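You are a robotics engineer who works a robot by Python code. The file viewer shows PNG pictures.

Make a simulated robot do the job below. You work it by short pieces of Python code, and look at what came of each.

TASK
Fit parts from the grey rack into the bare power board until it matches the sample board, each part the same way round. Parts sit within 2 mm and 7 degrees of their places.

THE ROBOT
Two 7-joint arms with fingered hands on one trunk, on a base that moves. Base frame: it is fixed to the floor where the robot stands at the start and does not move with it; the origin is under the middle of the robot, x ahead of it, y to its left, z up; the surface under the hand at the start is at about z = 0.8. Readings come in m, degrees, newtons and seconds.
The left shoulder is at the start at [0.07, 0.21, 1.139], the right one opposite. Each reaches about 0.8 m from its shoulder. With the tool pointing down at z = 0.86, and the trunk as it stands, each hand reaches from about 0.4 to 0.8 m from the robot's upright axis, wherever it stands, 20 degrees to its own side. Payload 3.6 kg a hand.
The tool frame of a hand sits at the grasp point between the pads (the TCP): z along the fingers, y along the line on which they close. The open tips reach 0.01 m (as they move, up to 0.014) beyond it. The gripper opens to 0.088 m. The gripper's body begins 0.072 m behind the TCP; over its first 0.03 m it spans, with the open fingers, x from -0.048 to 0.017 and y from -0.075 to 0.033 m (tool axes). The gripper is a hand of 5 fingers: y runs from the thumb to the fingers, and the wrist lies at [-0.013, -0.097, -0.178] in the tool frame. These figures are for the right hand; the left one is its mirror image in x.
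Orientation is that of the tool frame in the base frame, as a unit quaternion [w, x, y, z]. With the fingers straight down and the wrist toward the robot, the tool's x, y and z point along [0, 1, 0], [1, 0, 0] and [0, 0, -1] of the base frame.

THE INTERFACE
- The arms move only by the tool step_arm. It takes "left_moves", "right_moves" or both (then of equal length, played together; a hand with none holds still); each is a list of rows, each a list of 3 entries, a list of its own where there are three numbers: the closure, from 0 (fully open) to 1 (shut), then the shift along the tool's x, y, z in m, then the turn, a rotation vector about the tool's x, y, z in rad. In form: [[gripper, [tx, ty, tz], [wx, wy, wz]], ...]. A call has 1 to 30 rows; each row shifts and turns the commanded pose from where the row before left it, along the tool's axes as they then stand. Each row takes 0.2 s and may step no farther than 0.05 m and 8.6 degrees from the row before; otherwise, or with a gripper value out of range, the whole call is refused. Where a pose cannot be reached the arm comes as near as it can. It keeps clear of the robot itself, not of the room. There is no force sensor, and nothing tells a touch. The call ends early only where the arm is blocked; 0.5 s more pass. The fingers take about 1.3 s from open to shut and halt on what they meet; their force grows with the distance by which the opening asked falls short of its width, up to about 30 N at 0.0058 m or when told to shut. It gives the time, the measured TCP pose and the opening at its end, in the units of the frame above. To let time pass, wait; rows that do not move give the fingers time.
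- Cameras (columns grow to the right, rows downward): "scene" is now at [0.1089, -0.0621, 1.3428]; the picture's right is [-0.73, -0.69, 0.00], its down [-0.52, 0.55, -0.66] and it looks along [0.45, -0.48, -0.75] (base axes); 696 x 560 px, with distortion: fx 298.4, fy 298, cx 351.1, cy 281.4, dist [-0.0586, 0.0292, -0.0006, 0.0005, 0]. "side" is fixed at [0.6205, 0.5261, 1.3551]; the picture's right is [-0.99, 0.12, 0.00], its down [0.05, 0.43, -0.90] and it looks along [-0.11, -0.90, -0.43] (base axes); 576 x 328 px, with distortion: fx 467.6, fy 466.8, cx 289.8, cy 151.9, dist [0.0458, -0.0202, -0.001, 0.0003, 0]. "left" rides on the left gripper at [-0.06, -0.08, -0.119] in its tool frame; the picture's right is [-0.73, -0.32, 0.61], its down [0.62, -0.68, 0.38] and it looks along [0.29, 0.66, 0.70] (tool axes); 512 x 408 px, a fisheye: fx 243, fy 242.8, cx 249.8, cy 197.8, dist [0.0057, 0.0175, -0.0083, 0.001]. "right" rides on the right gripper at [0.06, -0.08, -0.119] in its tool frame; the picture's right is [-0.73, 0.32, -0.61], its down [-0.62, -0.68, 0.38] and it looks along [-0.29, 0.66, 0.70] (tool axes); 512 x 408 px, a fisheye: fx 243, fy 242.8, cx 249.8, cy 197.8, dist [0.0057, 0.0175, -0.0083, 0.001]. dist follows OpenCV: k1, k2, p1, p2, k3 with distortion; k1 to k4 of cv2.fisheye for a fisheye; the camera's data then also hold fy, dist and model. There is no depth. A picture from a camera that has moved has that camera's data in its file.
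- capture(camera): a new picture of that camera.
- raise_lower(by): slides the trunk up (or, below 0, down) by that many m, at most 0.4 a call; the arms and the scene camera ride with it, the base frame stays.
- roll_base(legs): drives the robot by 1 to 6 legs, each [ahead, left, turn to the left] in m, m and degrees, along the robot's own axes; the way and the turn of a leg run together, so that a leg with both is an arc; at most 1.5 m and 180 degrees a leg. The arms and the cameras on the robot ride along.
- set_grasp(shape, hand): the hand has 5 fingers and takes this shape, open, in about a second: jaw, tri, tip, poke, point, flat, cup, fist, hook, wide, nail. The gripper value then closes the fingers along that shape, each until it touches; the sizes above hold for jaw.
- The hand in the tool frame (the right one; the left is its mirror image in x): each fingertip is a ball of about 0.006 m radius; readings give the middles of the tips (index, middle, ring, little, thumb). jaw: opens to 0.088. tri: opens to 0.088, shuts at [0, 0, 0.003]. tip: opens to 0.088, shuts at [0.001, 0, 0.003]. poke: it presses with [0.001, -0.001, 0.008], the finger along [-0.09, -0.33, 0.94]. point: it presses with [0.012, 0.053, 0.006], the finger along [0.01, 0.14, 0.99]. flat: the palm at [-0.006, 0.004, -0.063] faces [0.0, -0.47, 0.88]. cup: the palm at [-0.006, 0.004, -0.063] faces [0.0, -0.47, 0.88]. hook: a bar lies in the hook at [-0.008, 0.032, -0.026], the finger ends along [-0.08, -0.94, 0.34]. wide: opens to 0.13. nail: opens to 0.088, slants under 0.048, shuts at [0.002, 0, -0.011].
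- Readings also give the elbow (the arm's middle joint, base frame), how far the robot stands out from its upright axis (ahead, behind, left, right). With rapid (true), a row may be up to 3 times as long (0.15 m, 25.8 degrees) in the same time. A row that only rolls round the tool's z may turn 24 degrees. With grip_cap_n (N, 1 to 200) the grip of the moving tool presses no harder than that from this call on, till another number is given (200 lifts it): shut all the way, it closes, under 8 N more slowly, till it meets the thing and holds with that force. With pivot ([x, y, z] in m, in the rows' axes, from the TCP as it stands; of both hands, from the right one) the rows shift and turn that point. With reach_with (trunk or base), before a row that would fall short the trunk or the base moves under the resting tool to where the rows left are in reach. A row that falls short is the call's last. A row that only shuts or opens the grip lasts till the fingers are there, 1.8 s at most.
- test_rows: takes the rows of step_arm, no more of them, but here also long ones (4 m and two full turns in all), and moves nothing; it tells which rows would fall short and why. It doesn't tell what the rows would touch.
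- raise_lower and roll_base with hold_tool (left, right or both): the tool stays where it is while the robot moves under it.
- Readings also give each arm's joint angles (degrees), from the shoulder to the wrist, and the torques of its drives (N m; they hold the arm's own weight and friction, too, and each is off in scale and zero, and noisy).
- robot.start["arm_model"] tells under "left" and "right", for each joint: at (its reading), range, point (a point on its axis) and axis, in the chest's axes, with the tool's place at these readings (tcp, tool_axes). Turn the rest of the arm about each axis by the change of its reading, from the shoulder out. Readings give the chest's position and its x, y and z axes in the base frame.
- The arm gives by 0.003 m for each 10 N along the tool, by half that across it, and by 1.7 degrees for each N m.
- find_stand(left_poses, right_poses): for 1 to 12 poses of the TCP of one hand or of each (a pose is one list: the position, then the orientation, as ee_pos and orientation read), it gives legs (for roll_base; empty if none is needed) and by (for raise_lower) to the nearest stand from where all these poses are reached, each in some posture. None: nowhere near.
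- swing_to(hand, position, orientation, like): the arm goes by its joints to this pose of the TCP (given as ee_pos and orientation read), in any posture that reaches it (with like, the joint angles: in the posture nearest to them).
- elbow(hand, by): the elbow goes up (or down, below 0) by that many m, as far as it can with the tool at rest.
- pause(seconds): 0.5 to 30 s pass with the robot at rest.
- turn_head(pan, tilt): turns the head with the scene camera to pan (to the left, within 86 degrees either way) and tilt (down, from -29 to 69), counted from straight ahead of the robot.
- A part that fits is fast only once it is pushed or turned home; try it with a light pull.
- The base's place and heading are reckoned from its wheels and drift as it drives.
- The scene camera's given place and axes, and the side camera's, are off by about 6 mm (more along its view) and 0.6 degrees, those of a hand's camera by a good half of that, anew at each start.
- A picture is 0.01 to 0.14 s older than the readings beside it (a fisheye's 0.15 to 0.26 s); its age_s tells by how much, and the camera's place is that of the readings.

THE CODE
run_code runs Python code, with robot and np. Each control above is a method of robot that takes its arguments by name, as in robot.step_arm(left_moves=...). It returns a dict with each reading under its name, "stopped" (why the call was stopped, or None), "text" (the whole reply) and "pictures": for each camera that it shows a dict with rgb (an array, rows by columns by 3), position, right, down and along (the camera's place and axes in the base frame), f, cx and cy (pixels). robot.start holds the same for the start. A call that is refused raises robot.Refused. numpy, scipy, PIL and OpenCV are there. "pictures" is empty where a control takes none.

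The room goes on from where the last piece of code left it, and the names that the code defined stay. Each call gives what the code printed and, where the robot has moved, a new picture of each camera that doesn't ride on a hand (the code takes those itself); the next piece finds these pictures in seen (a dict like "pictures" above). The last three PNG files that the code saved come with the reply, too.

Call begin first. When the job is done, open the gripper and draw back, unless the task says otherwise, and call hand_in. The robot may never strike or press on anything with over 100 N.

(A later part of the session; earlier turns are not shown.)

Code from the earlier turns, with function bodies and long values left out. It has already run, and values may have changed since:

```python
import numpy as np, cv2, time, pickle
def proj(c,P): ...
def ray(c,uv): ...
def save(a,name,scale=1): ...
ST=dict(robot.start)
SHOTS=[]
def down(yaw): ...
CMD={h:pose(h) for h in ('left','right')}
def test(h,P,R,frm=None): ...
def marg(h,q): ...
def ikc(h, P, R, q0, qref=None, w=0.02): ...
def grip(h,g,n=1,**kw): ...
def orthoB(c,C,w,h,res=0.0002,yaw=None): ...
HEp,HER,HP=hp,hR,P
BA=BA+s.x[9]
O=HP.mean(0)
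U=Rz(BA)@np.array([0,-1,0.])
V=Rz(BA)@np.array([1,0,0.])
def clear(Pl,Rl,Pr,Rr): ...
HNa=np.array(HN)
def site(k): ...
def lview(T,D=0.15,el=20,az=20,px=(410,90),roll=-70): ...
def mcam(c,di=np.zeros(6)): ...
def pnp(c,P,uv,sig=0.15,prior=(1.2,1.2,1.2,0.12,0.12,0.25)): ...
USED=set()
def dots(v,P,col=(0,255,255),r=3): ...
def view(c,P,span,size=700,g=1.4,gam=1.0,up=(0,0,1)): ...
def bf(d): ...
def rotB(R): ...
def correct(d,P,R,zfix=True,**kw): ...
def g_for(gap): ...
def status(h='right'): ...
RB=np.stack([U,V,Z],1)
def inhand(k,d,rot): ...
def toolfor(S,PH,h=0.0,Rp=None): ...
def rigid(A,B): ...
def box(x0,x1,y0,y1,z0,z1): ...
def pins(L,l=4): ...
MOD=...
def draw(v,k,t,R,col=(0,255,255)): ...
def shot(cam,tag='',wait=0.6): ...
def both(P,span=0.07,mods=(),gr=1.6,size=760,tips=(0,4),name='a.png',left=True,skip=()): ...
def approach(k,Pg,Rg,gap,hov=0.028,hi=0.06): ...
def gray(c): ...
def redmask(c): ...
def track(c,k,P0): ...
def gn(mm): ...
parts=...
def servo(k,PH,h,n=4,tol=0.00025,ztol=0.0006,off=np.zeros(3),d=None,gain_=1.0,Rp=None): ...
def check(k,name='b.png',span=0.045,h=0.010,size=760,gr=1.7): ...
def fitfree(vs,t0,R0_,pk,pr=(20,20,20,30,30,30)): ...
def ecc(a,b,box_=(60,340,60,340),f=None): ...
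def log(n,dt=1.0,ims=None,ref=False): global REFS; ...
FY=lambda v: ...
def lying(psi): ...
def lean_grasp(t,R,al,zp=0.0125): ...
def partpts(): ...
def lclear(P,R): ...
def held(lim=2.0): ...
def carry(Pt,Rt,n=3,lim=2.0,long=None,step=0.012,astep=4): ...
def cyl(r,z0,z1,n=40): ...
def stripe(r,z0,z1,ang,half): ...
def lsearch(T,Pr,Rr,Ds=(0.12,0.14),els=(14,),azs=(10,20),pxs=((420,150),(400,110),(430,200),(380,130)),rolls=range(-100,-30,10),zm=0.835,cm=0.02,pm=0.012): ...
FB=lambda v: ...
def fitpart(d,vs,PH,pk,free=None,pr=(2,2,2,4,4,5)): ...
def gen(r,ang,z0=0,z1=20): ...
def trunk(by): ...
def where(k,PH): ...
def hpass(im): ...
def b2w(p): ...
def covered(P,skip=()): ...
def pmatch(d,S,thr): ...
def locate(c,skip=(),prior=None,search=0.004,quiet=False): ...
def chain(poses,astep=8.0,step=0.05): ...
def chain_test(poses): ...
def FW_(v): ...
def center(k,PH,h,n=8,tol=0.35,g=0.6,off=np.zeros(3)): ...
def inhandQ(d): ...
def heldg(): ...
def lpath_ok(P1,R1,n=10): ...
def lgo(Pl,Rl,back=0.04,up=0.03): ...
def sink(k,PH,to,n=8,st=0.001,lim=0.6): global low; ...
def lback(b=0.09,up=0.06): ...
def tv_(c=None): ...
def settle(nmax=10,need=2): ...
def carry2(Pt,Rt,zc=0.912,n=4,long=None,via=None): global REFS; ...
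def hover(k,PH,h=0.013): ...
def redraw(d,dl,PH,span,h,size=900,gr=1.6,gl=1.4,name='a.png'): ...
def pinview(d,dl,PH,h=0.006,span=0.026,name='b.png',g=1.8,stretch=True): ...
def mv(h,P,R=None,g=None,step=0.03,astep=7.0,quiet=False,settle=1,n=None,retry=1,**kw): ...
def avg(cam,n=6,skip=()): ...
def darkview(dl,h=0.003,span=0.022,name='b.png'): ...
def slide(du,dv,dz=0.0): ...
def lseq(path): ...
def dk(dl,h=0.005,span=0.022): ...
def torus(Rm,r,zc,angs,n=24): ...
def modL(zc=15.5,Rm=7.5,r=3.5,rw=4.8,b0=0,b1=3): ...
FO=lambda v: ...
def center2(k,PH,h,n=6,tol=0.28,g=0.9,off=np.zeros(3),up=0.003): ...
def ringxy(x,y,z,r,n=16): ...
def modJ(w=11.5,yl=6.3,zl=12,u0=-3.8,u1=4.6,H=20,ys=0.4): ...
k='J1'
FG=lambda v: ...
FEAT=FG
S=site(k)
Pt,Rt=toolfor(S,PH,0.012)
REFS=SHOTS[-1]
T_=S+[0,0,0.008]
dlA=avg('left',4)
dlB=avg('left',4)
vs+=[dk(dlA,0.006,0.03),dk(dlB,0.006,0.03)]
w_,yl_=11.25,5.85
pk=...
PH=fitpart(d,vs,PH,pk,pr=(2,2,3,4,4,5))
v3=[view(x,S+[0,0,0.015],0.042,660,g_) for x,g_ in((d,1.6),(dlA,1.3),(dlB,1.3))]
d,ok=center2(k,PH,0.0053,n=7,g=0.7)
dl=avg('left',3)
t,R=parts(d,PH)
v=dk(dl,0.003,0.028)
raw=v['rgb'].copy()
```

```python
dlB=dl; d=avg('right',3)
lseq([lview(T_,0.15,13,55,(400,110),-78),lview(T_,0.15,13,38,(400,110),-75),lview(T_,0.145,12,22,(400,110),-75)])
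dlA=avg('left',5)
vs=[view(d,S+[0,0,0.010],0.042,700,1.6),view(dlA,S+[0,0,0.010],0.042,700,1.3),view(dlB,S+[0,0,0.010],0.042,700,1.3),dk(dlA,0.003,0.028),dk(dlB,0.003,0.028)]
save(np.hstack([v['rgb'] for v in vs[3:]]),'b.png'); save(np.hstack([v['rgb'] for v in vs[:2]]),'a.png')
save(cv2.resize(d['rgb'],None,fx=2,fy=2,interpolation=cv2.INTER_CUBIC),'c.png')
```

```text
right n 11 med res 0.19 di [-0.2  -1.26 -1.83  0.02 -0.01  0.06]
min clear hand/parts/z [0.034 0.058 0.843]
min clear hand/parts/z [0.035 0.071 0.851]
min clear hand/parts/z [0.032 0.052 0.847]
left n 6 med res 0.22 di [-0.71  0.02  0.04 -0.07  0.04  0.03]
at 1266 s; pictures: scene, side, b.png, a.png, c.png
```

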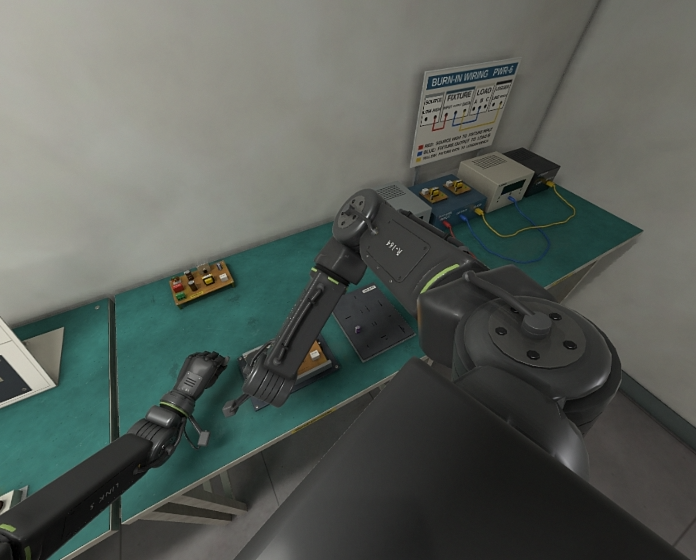

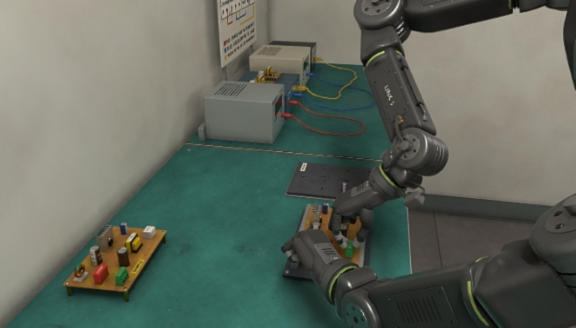

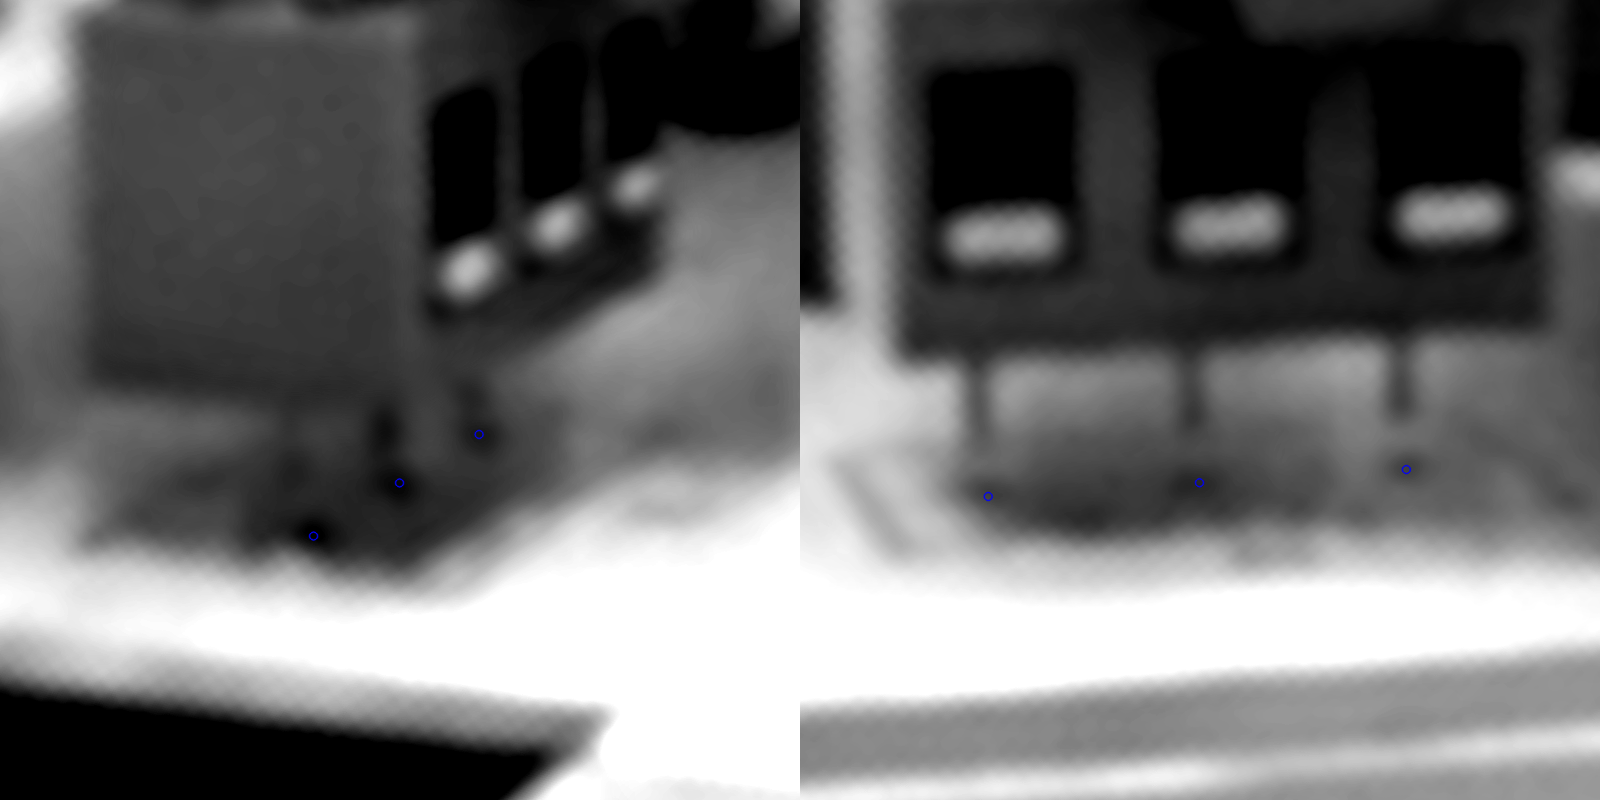

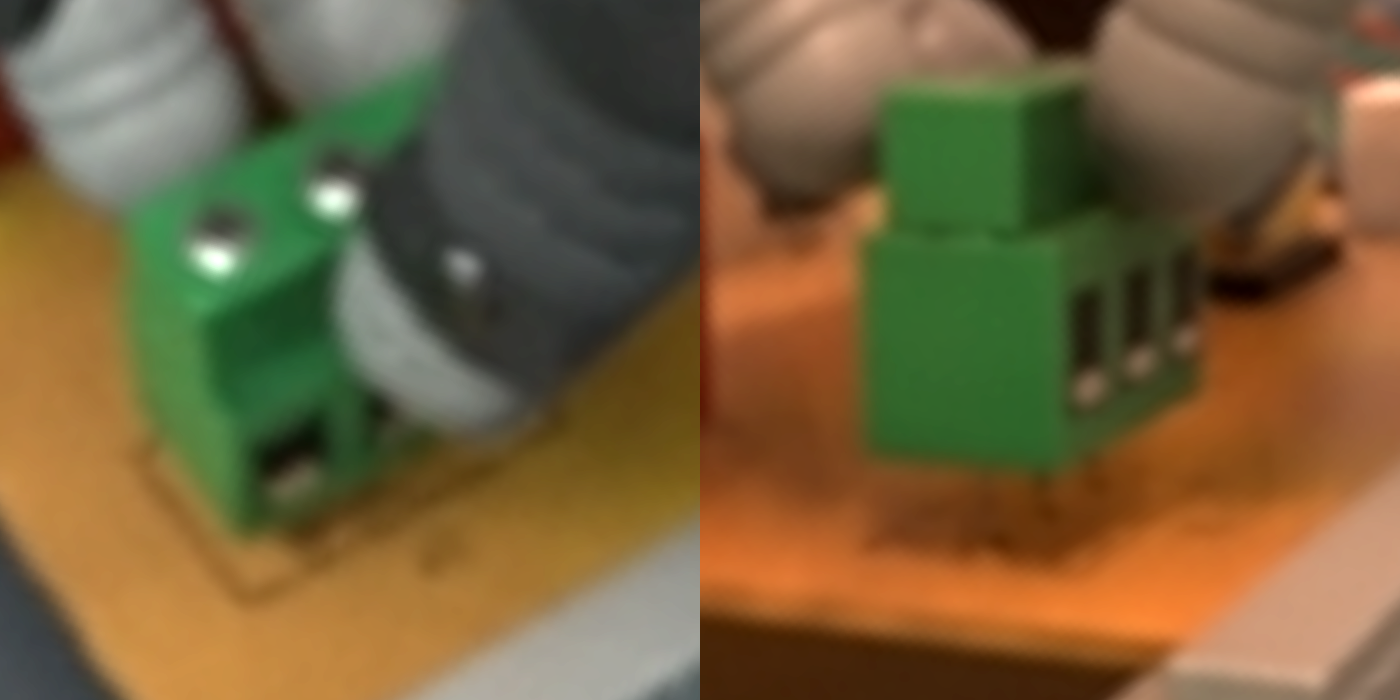

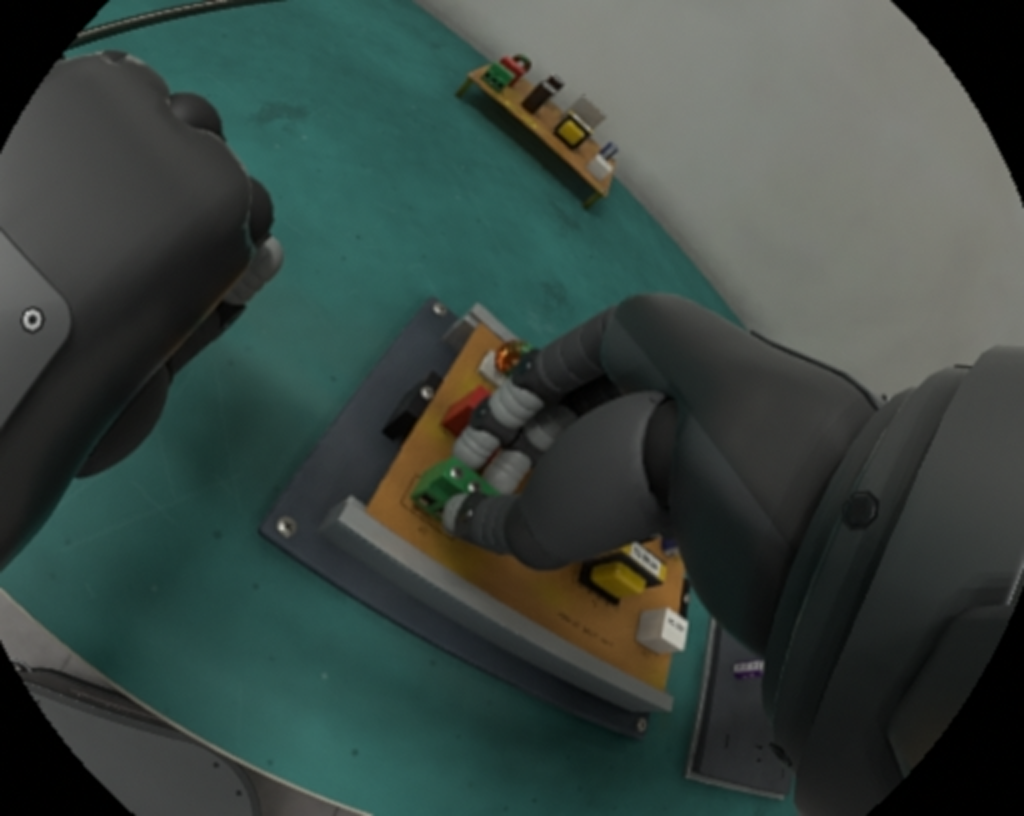

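```python
pk=[(3,(-7.5,0,-4),(295,490),(4,20)),(3,(0,0,-4),(386,446),(3,10)),(3,(7.5,0,-4),(471,405),(4,20)),
    (4,(-7.5,0,-4),(178,447),(3,10)),(4,(0,0,-4),(391,432),(3,10)),(4,(7.5,0,-4),(600,420),(3,10)),
    (1,((-w_,yl_,0),(-w_,yl_,12)),(163,250),3),(1,((-w_,yl_,0),(-w_,yl_,12)),(166,440),3),(1,((-w_,yl_,0),(-w_,-yl_,0)),(180,459),3),(1,((-w_,yl_,0),(-w_,-yl_,0)),(350,474),3),
    (4,((-w_,-yl_,0),(w_,-yl_,0)),(130,364),4),(4,((-w_,-yl_,0),(w_,-yl_,0)),(700,332),4)]
t,R=parts(d,PH); print('before',bf(t-S),rotB(R@RB.T))
PH=fitpart(d,vs,PH,pk,pr=(1,1,1,0.4,0.4,1.2))
t,R=parts(d,PH); print(bf(t-S),rotB(R@RB.T))
DREF=d
LM=[((287,525),0.808),((439,308),0.808),((642,724),0.808),((427,392),0.83),((350,505),0.835),((480,325),0.8315),((677,625),0.847),((612,598),0.835),((648,560),0.856),((570,617),0.8315),((600,637),0.8315),((425,530),0.8315),((748,670),0.82),((355,752),0.80),((668,706),0.835),((645,640),0.84),((590,575),0.845),((392,432),0.82),((692,775),0.806)]
LMp=np.array([p for p,z in LM],float)/2-0.25
LMw=[]
for p,(q,z) in zip(LMp,LM):
    w=ray(DREF,p); LMw.append(DREF['position']+w*(z-DREF['position'][2])/w[2])
LMw=np.array(LMw)
def gray(c): return cv2.GaussianBlur(cv2.cvtColor(c['rgb'],cv2.COLOR_RGB2GRAY).astype(np.float32),(0,0),0.6)
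def track(c,quiet=False):
    A=gray(DREF); B=gray(c); out=[]; ks=[]
    d0=pnp(c,LMw[:3],list(proj(mcam(c),LMw[:3])),sig=100,prior=(1,1,1,.1,.1,.2)) if False else mcam(c)
    sh=proj(d0,LMw)-proj(mcam(DREF0),LMw)
    for i,p in enumerate(LMp):
        T=cv2.getRectSubPix(A,(15,15),tuple(map(float,p))); q=p+sh[i]; W=cv2.getRectSubPix(B,(25,25),tuple(map(float,q)))
        T4=cv2.resize(T,None,fx=4,fy=4,interpolation=cv2.INTER_CUBIC); W4=cv2.resize(W,None,fx=4,fy=4,interpolation=cv2.INTER_CUBIC)
        m=cv2.matchTemplate(W4,T4,cv2.TM_CCOEFF_NORMED); _,mx,_,(x,y)=cv2.minMaxLoc(m)
        if mx<0.8 or not(0<x<m.shape[1]-1 and 0<y<m.shape[0]-1): continue
        dx=0.5*(m[y,x-1]-m[y,x+1])/(m[y,x-1]-2*m[y,x]+m[y,x+1]); dy=0.5*(m[y-1,x]-m[y+1,x])/(m[y-1,x]-2*m[y,x]+m[y+1,x])
        out.append(q+(np.array([x+dx,y+dy])-20)/4); ks.append(i)
    dd=pnp(c,LMw[ks],out,sig=0.08,prior=(2.5,2.5,2.5,0.15,0.15,0.25))
    if not quiet: print('  track n',len(ks),'res',np.round(np.median(dd['res']),2),np.round(np.max(dd['res']),2),'di',dd['di'].round(2))
    return dd
DREF0=[s for s in SHOTS if s['cam']=='right'][-1]
for i in range(3):
    dd=track(shot('right',k)); t,R=parts(dd,PH); print(bf(t-S),rotB(R@RB.T))
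```

```text
before [-0.26  0.03  5.83] [ 0.1  -0.07 -0.11]
change [-0.    0.42 -0.04 -0.5  -0.51 -1.25] sd [0.08 0.09 0.08 0.34 0.29 0.56] res [-0.1 -0.2  0.  -1.3 -0.3 -1.   0.7 -0.3 -0.1 -0.1 -1.2 -0.3 -0.4  0.2 -2.2 -1.6  2.4  1.6]
[-0.26  0.44  5.79] [-0.4  -0.59 -1.35]
  track n 19 res 0.12 0.34 di [ 0.46 -1.16 -1.41  0.09  0.01  0.08]
[-0.5   0.77  5.31] [-0.44 -0.53 -1.34]
  track n 19 res 0.11 0.43 di [ 0.45 -1.15 -1.4   0.09  0.    0.08]
[-0.5   0.77  5.32] [-0.44 -0.53 -1.34]
  track n 19 res 0.1 0.23 di [ 0.43 -1.16 -1.43  0.08 -0.02  0.07]
[-0.49  0.75  5.29] [-0.41 -0.53 -1.34]
at 1267 s; pictures: scene, side
```

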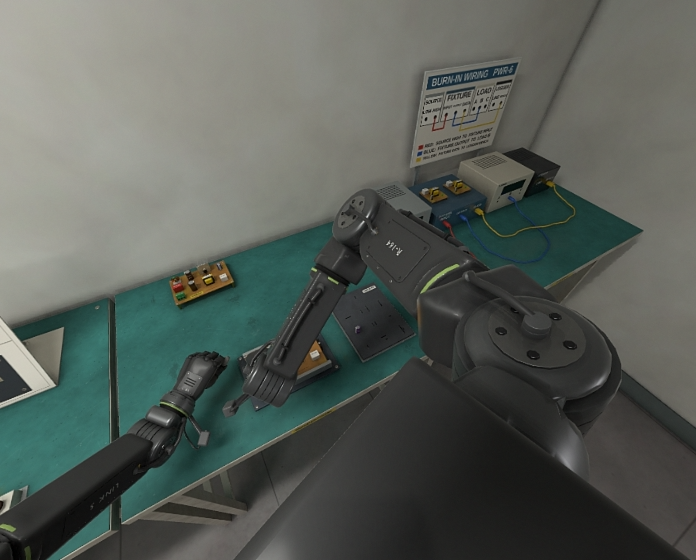

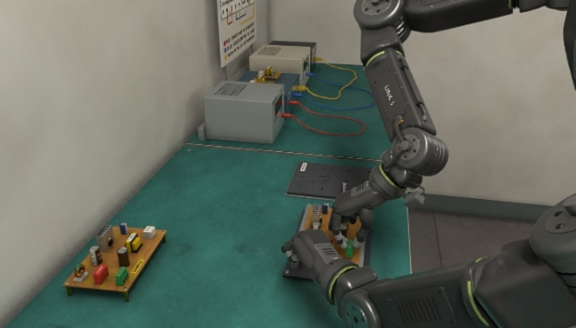

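```python
t1,_=parts(dd,PH); t0_,_=parts(DREF,PH); Dl=t1-t0_; print(bf(Dl))
vs2=[dict(v) for v in vs]
for i in (1,3): vs2[i]['position']=vs2[i]['position']-Dl
PH=fitpart(DREF,vs2,PH,pk,pr=(1,1,1,0.4,0.4,1.2))
t,R=parts(dd,PH); print('now',bf(t-S),rotB(R@RB.T))
def tpos():
    dd=track(shot('right',k),quiet=True); t,R=parts(dd,PH); print(' at',bf(t-S),rotB(R@RB.T),'n',len(dd['res']),np.round(np.median(dd['res']),2),'gap',ST['right_finger_gap'],'slip',ecc(REFS,dd,f=FEAT)); return dd,t,R
REFS=DREF
# turn about the part
dR=RB@R.T; Pc,Rc=CMD['right']; arm=dd['R']@PH[0]
mv('right',Pc+[0,0,0.002]-(dR@arm-arm),dR@Rc,quiet=True,step=0.002,astep=1)
for i in range(9):
    dd,t,R=tpos(); e=t-(S+[0,0,0.0051])
    if np.hypot(e[0],e[1])<0.00028 and abs(e[2])<0.0007: break
    P=CMD['right'][0]-e*np.array([0.6,0.6,1.0 if i==0 else 0.6])
    mv('right',P+[0,0,0.003],CMD['right'][1],quiet=True,step=0.003,settle=0); mv('right',P,CMD['right'][1],quiet=True,step=0.001)
dl=avg('left',4); v=dk(dl,0.003,0.028); raw=v['rgb'].copy(); dd,t,R=tpos(); draw(v,k,t,R); save(np.hstack([raw,v['rgb']]),'b.png')
```

```text
[-0.23  0.31 -0.5 ]
change [-0.09 -0.47  0.28 -0.1   0.09 -0.11] sd [0.08 0.09 0.08 0.34 0.29 0.56] res [-0.   0.2  0.3 -0.4 -0.  -0.5  0.5 -0.7  0.  -0.6 -0.7 -0.7 -0.6  0.1 -0.5  0.   0.9  0.5]
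now [-0.58  0.29  5.57] [-0.52 -0.44 -1.44]
 at [-0.37 -0.01  8.18] [-0.51  0.02 -0.14] n 19 0.16 gap 0.0067 slip (array([-0.06,  0.05]), -0.1)
 at [-0.41 -0.4   4.77] [-0.47  0.01 -0.13] n 19 0.14 gap 0.0067 slip (array([-0.04,  0.04]), 0.1)
 at [-0.13  0.1   5.5 ] [-0.36 -0.06 -0.12] n 19 0.13 gap 0.0067 slip (array([-0.06,  0.03]), -0.1)
left n 5 med res 0.09 di [-0.64 -0.24  0.24  0.01  0.02 -0.09]
 at [-0.12  0.16  5.58] [-0.38 -0.04 -0.13] n 19 0.15 gap 0.0067 slip (array([-0.05,  0.02]), -0.0)
at 1276 s; pictures: scene, side, b.png
```

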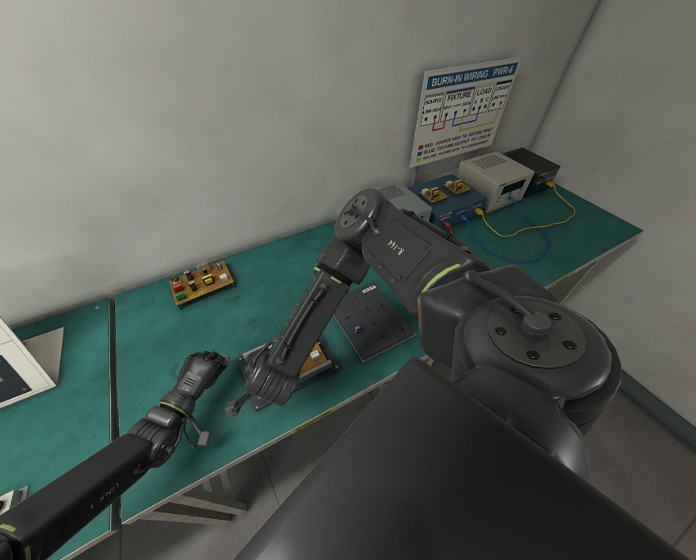

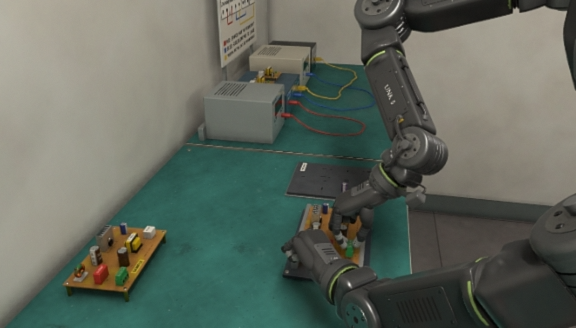

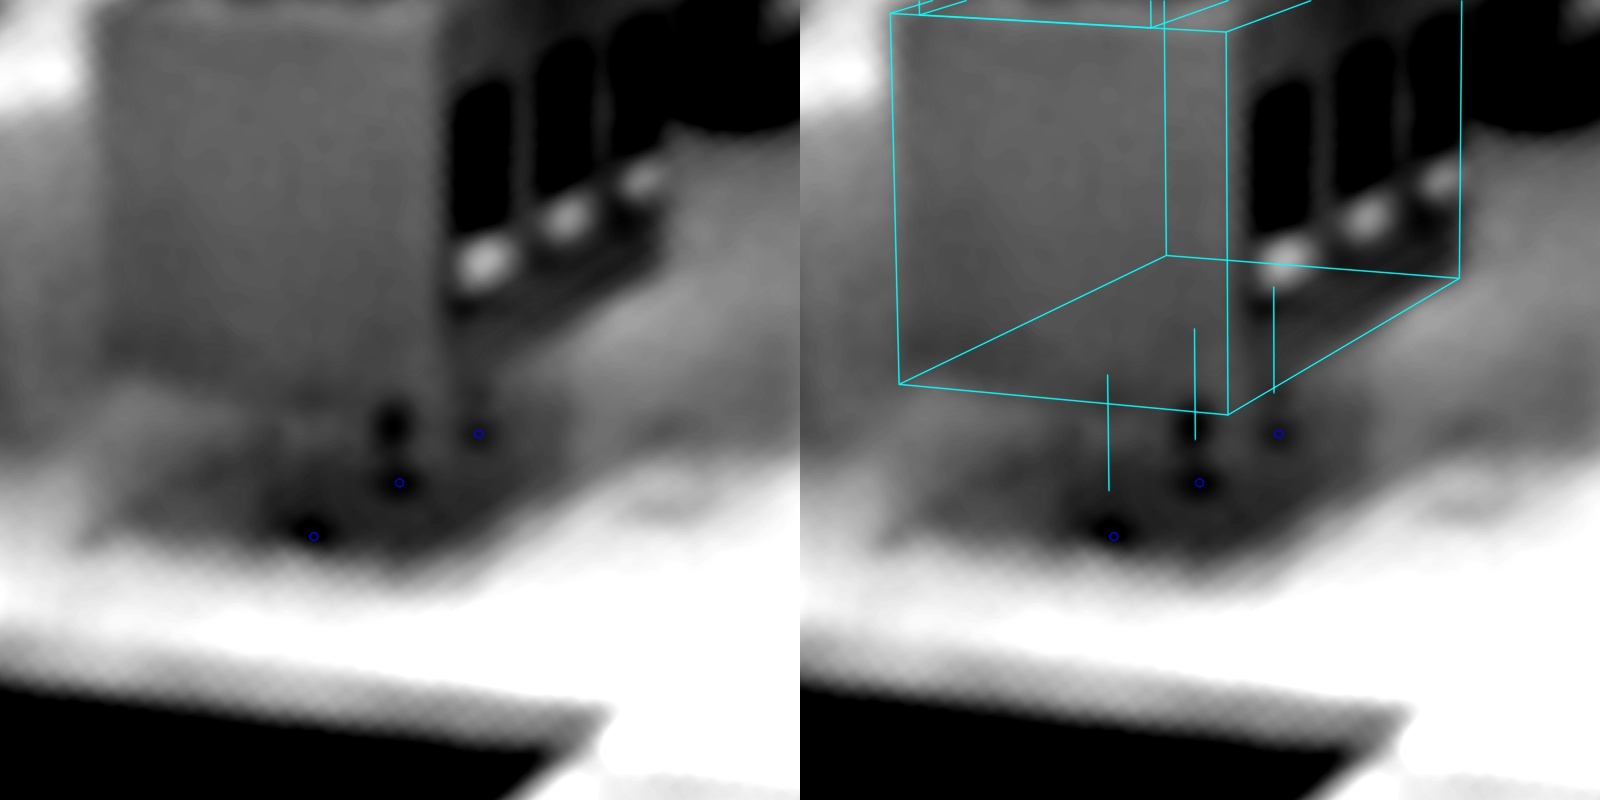

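```python
REFS=dd; low=0
for i in range(4):
    trunk(-0.001); low+=0.001; dd,t,R=tpos(); sl=ecc(REFS,dd,f=FEAT)
    if t[2]-S[2]<0.0026 or sl is None or np.abs(sl[0]).max()>0.25: break
dl=avg('left',2)
vs=[view(dd,S+[0,0,0.010],0.042,700,1.6),view(dl,S+[0,0,0.010],0.042,700,1.3)]
raw=np.hstack([v['rgb'] for v in vs])
for v in vs: draw(v,k,t,R); dots(v,HP[HNa==k],(0,0,255),3)
save(np.vstack([raw,np.hstack([v['rgb'] for v in vs])]),'a.png')
```

```text
at [-0.33  0.05  4.47] [-0.47  0.01 -0.12] n 19 0.15 gap 0.0067 slip (array([0.  , 0.01]), 0.0)
 at [ 0.16 -0.3   3.77] [-0.4  -0.04 -0.13] n 19 0.13 gap 0.0067 slip (array([ 0.01, -0.01]), 0.1)
 at [-0.31  0.02  2.  ] [-0.39 -0.07 -0.15] n 19 0.15 gap 0.0067 slip (array([ 0.07, -0.06]), -0.2)
left n 2 med res 0.12 di [-0.28  0.15 -0.48 -0.06  0.    0.07]
at 1281 s; pictures: scene, side, a.png
```

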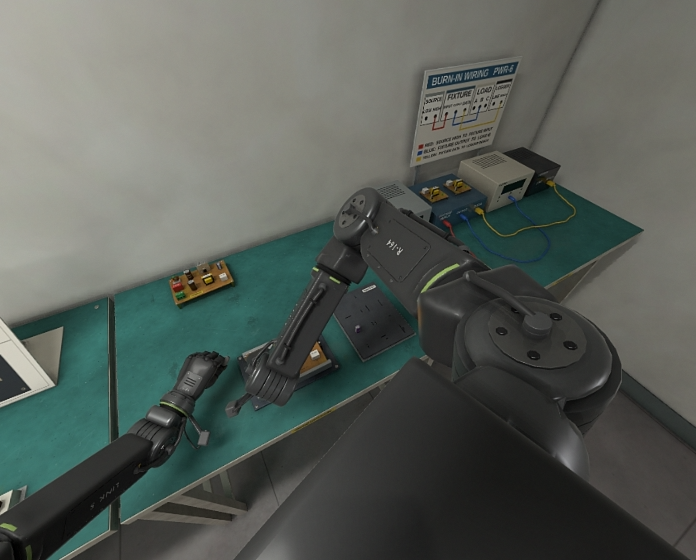

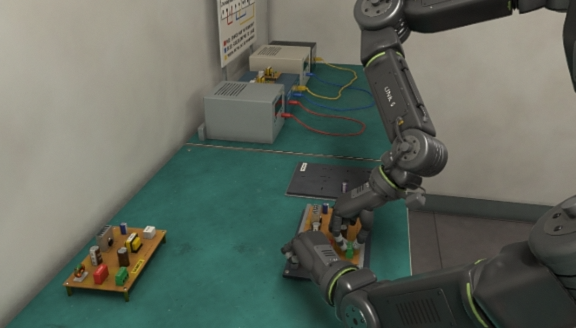

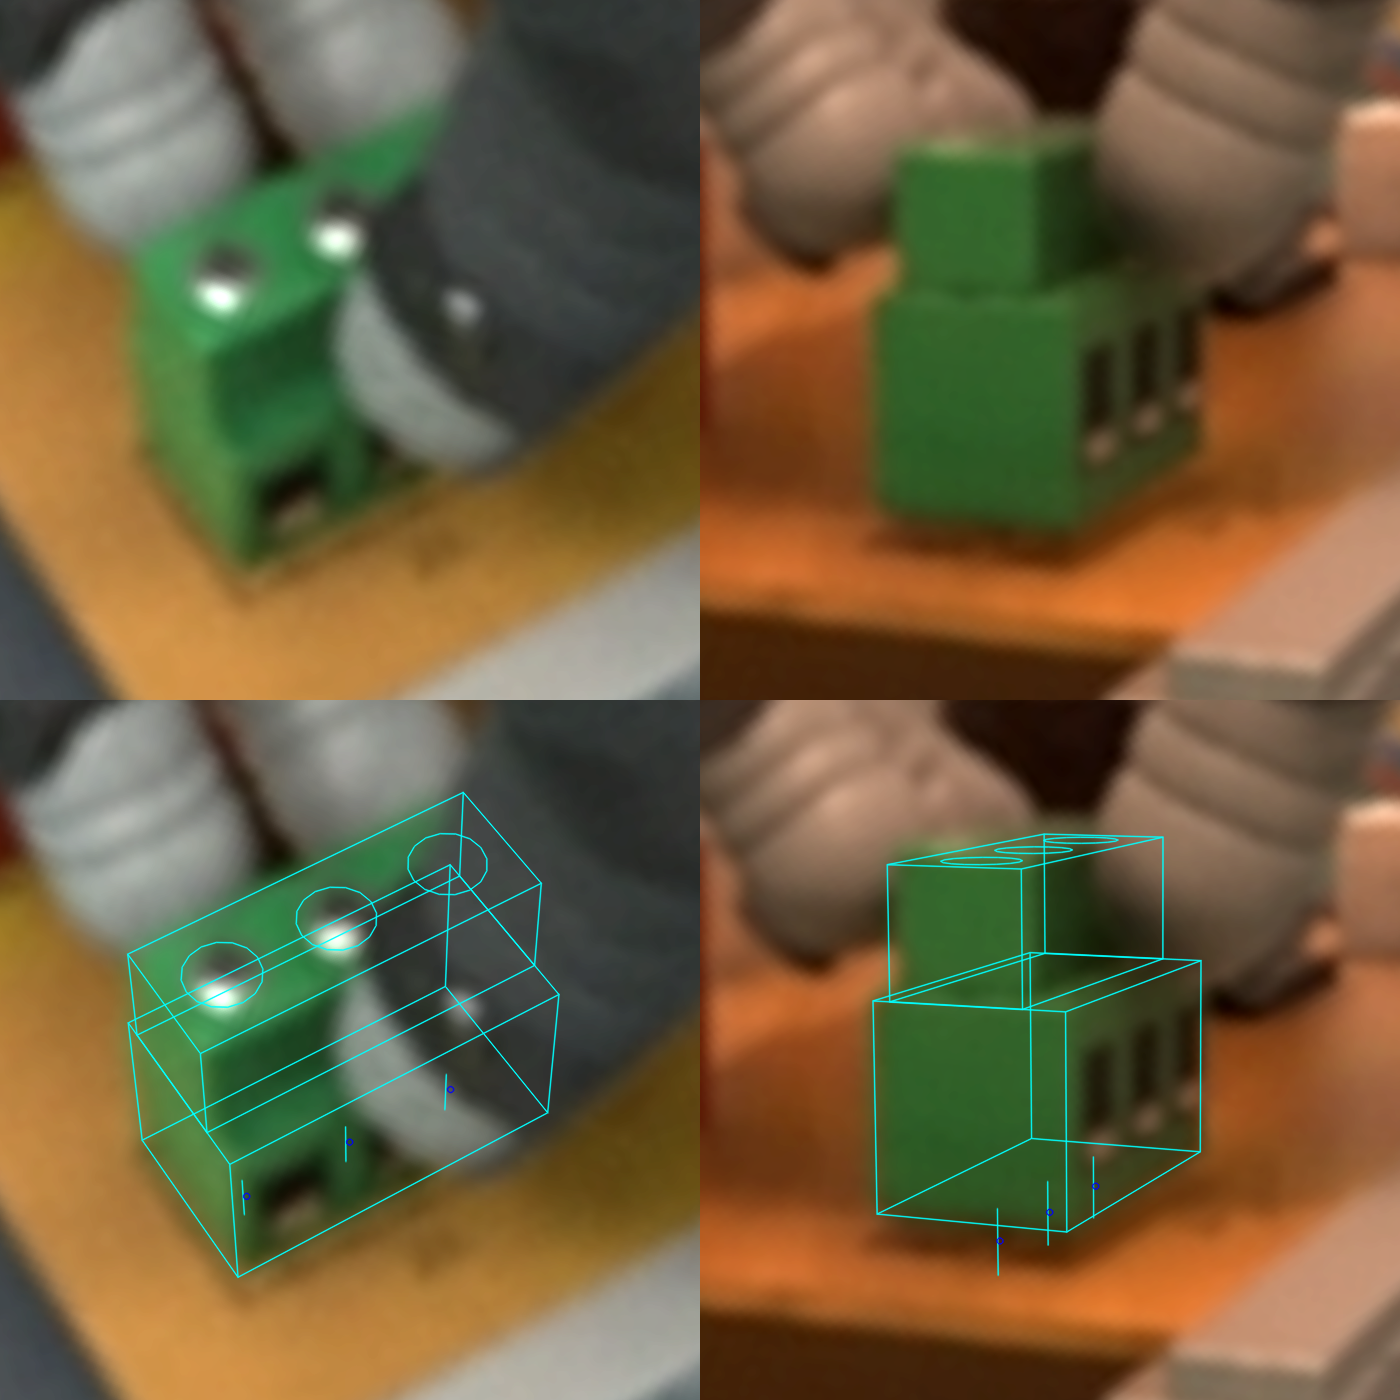

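```python
for i in range(5):
    trunk(-0.001); low+=0.001; dd,t,R=tpos(); sl=ecc(REFS,dd,f=FEAT)
    if t[2]-S[2]<-0.0006 or sl is None or np.abs(sl[0]).max()>0.6: break
dl=avg('left',1); save(view(dl,S+[0,0,0.010],0.042,700,1.3)['rgb'],'a.png')
if t[2]-S[2]<0.0003:
    grip('right',gn(16),2)
    mv('right',CMD['right'][0]+[0,0,0.025],CMD['right'][1],step=0.005,quiet=True)
    trunk(low); low=0
    d,dl,vs=check(k,span=0.045,h=0.010,gr=1.5)
    USED.add(k)
```

```text
at [ 0.14 -0.41  1.36] [-0.39 -0.03 -0.1 ] n 19 0.13 gap 0.0067 slip (array([ 0.02, -0.03]), 0.3)
 at [0.26 0.68 0.61] [-0.36 -0.04 -0.12] n 19 0.1 gap 0.0067 slip (array([ 0.02, -0.02]), 0.1)
 at [-0.04  0.44 -0.43] [-0.43 -0.06 -0.14] n 18 0.18 gap 0.0067 slip (array([ 0.13, -0.42]), 0.3)
 at [-0.02  0.27 -1.16] [-0.37 -0.06 -0.12] n 17 0.11 gap 0.0067 slip (array([ 0.13, -0.84]), 0.7)
left n 3 med res 0.25 di [-0.88 -0.37 -0.52 -0.04  0.    0.25]
right n 11 med res 0.18 di [ 0.15 -1.24 -0.77  0.06 -0.01  0.06]
left n 2 med res 0.14 di [ 0.11 -0.05 -0.18  0.02 -0.02  0.03]
at 1291 s; pictures: scene, side, a.png, b.png
```

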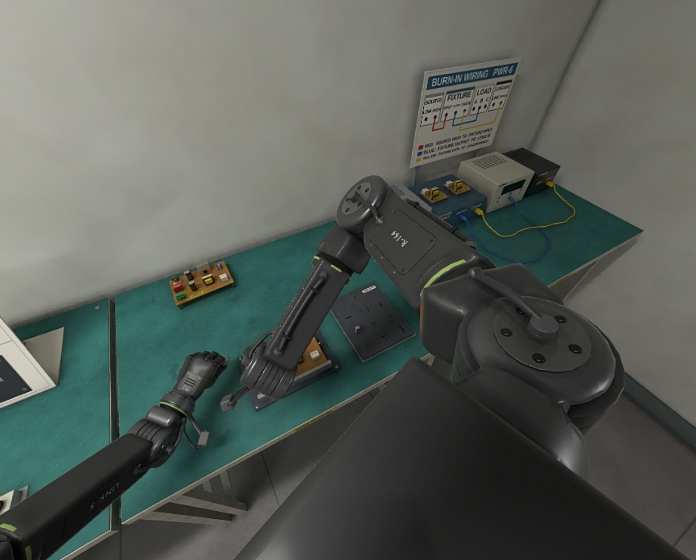

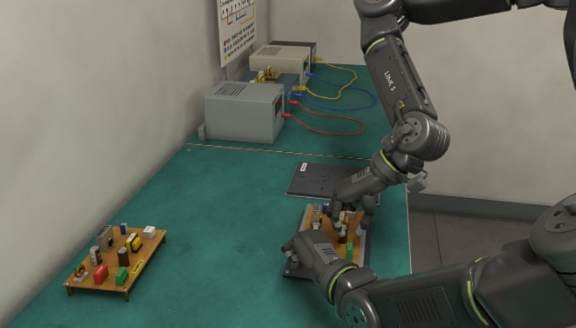

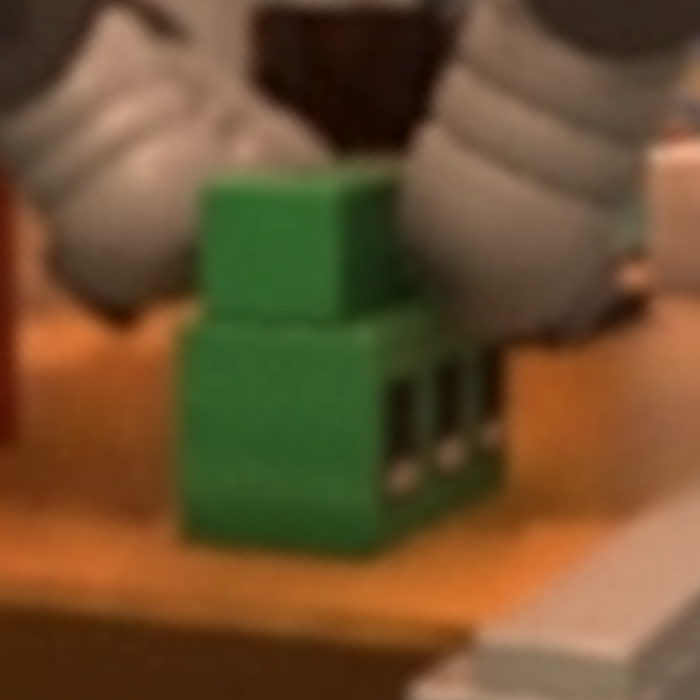

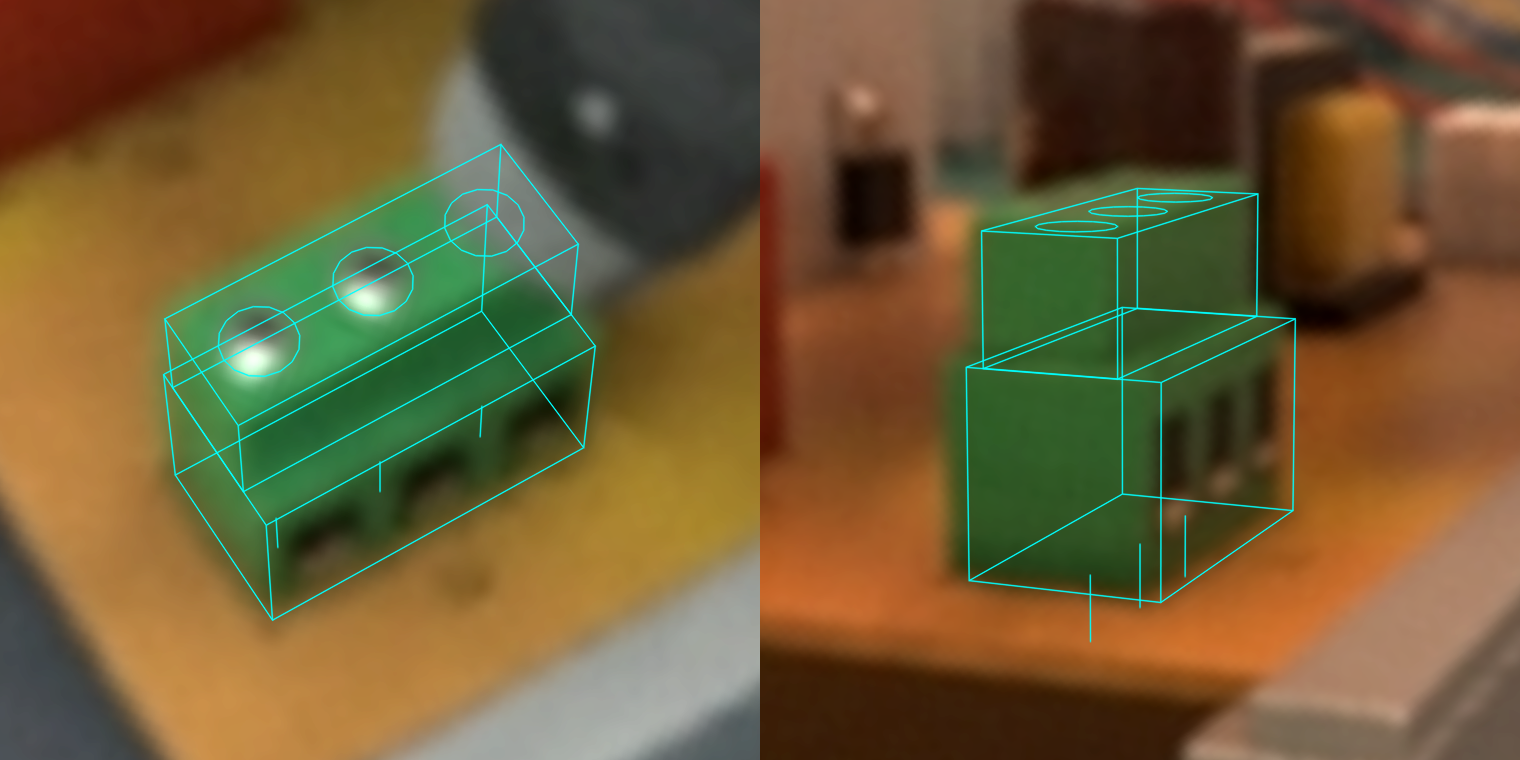

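```python
mv('right',CMD['right'][0]+[0,0,0.035],CMD['right'][1],quiet=True)
Pl,Rl=CMD['left']; P_=Pl-U*0.05+[0,0,0.03]; print(lpath_ok(P_,Rl)); 
lseq([lview(T_,0.19,16,35,(400,110),-75)]); Pl,Rl=CMD['left']; mv('left',Pl-U*0.07+[0,0,0.05],Rl)
FIN=[]; Rq=down(BA)
for (u,v) in [(-55,20),(-55,-25),(20,5),(62,0)]:
    C=O+U*u*1e-3+V*v*1e-3; P=C-Rq@np.array([0.06,-0.08,0]); P[2]=0.905
    print(P,clear(*CMD['left'],P,Rq)[0]); test('right',P,Rq)
    mv('right',P,Rq,quiet=True); FIN.append(avg('right',2))
ims=[]
HT={'L1':0.0025,'C1':0.0206,'J1':0.0205,'C2':0.0305,'C3':0.0305,'Q1':0.0346,'T1':0.0249,'C4':0.021,'K1':0.0155}
for kk,i in [('L1',0),('C1',0),('J1',1),('C2',0),('C3',1),('Q1',2),('T1',2),('C4',3),('K1',3)]:
    C=site(kk)+[0,0,HT[kk]]+(V*0.00776 if kk=='Q1' else 0)
    im=np.ascontiguousarray(np.clip(orthoB(FIN[i],C,0.042,0.042,res=0.0001)*1.3,0,255).astype(np.uint8))
    for s in MOD[kk]:
        if np.abs(s[:,2]-HT[kk]).max()<0.0011:
            q=(s@RB.T+site(kk)-C); p=np.c_[209.5+q@U/1e-4,209.5-q@V/1e-4]; cv2.polylines(im,[np.round(p*16).astype(np.int32)],False,(0,255,255),1,cv2.LINE_AA,4)
    cv2.putText(im,kk,(6,24),0,0.8,(255,255,255),2); ims.append(im)
save(np.vstack([np.hstack(ims[i:i+3]) for i in(0,3,6)]),'a.png')
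```

```text
min clear hand/parts/z [0.047 0.052 0.847]
[0.0469 0.0515 0.8472]
min clear hand/parts/z [0.047 0.052 0.847]
left cmd [0.5384 0.0438 0.9349] read-cmd mm [-1.1  1.1 -0.1] deg [ 0.17  0.02 -0.22] gap 0.0805 q [  57   43 -101   94  -94  -24  137]
[ 0.5399 -0.2356  0.905 ] 0.16669916953707423
right n 5 med res 0.15 di [ 0.47 -1.86 -0.42 -0.02 -0.01  0.02]
[ 0.4971 -0.2216  0.905 ] 0.16626239481645658
right n 21 med res 0.11 di [ 0.59 -1.46 -0.94 -0.02 -0.06  0.09]
[ 0.5023 -0.3022  0.905 ] 0.23834466632022308
right n 11 med res 0.04 di [ 0.05 -0.74 -0.61 -0.02 -0.02  0.08]
[ 0.4845 -0.3406  0.905 ] 0.27940151680324077
right n 4 med res 0.06 di [-0.15 -1.5  -0.27 -0.02 -0.    0.17]
at 1304 s; pictures: scene, side, a.png
```

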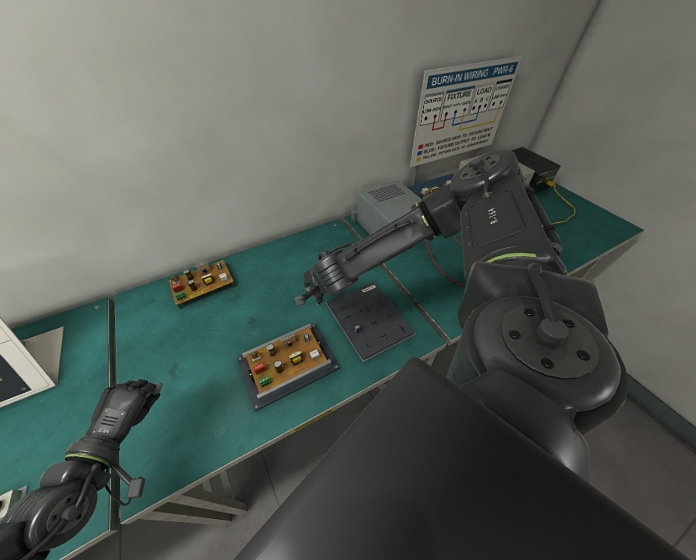

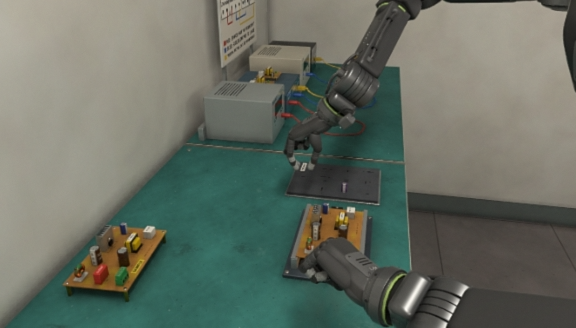

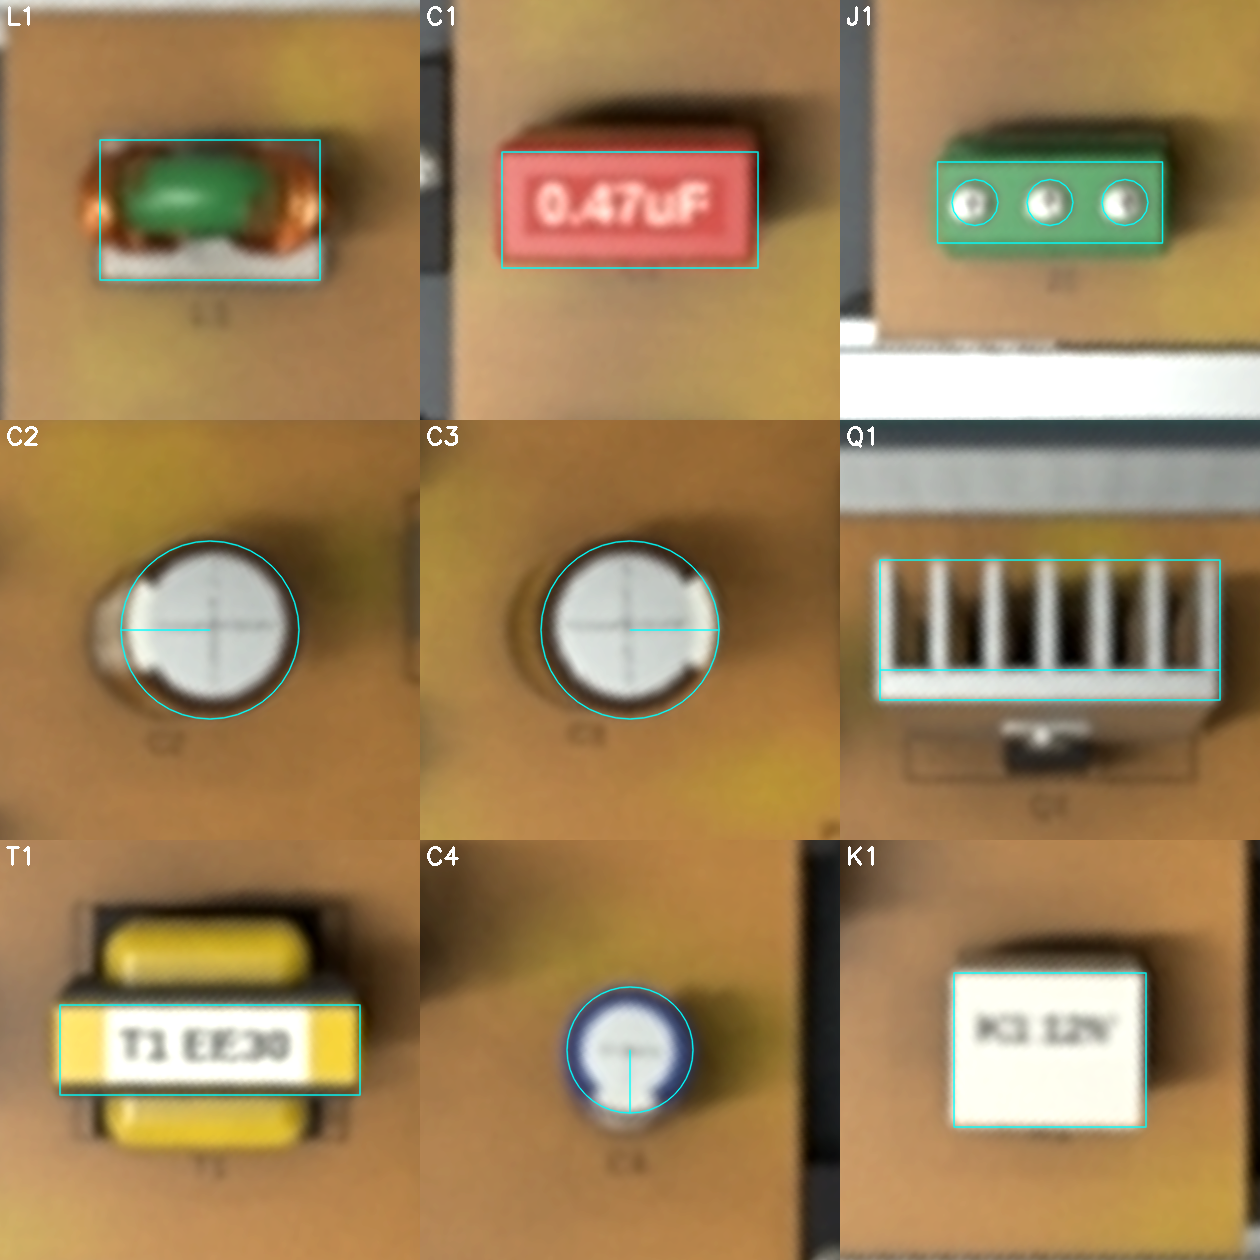

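```python
sc=shot('scene')
w=ray(sc,np.array([201.,283.])); SC=sc['position']+w*(0.835-sc['position'][2])/w[2]; print('sample near',SC)
for i in (9,10,11,12): print(i,SHOTS[i]['cam'],SHOTS[i]['position'].round(3))
# right camera on my board from the front-left, like the stored sample views
Rq=down(BA); P=O-Rq@np.array([0.075,0.005,0]); P[2]=0.915; print(P,clear(*CMD['left'],P,Rq)[0]); test('right',P,Rq)
mv('right',P,Rq,quiet=True); mine=avg('right',3)
save(view(mine,O+[0,0,0.012],0.21,1100,1.4)['rgb'],'a.png')
s=SHOTS[12]; save(view(s,SC,0.23,1100,1.4)['rgb'],'b.png')
out=[]
for D in (0.16,0.19):
  for el in (25,35):
    for az in (80,95,110):
      for roll in (-90,-75,-60):
        P_,R_=lview(SC+[0,0,0.005],D,el,az,(380,100),roll); c_,zm=clear(P_,R_,*CMD['right'])
        q,e=ikc('left',P_,R_,np.array(ST['left_joint angles']))
        if e<1 and zm>0.85 and marg('left',q).min()>8: out.append((D,el,az,roll,P_.round(3),round(c_,3),round(zm,3),q.round(0)))
for o_ in out: print(o_)
```

```text
sample near [ 0.8182 -0.1688  0.835 ]
9 right [ 0.687 -0.189  1.016]
10 right [ 0.7   -0.182  0.997]
11 right [ 0.661 -0.136  0.974]
12 right [ 0.702 -0.172  1.007]
[ 0.4183 -0.2695  0.915 ] 0.24604404519898407
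right n 18 med res 0.17 di [-0.11 -1.3   0.64 -0.02 -0.07  0.19]
at 1308 s; pictures: scene, side, a.png, b.png
```

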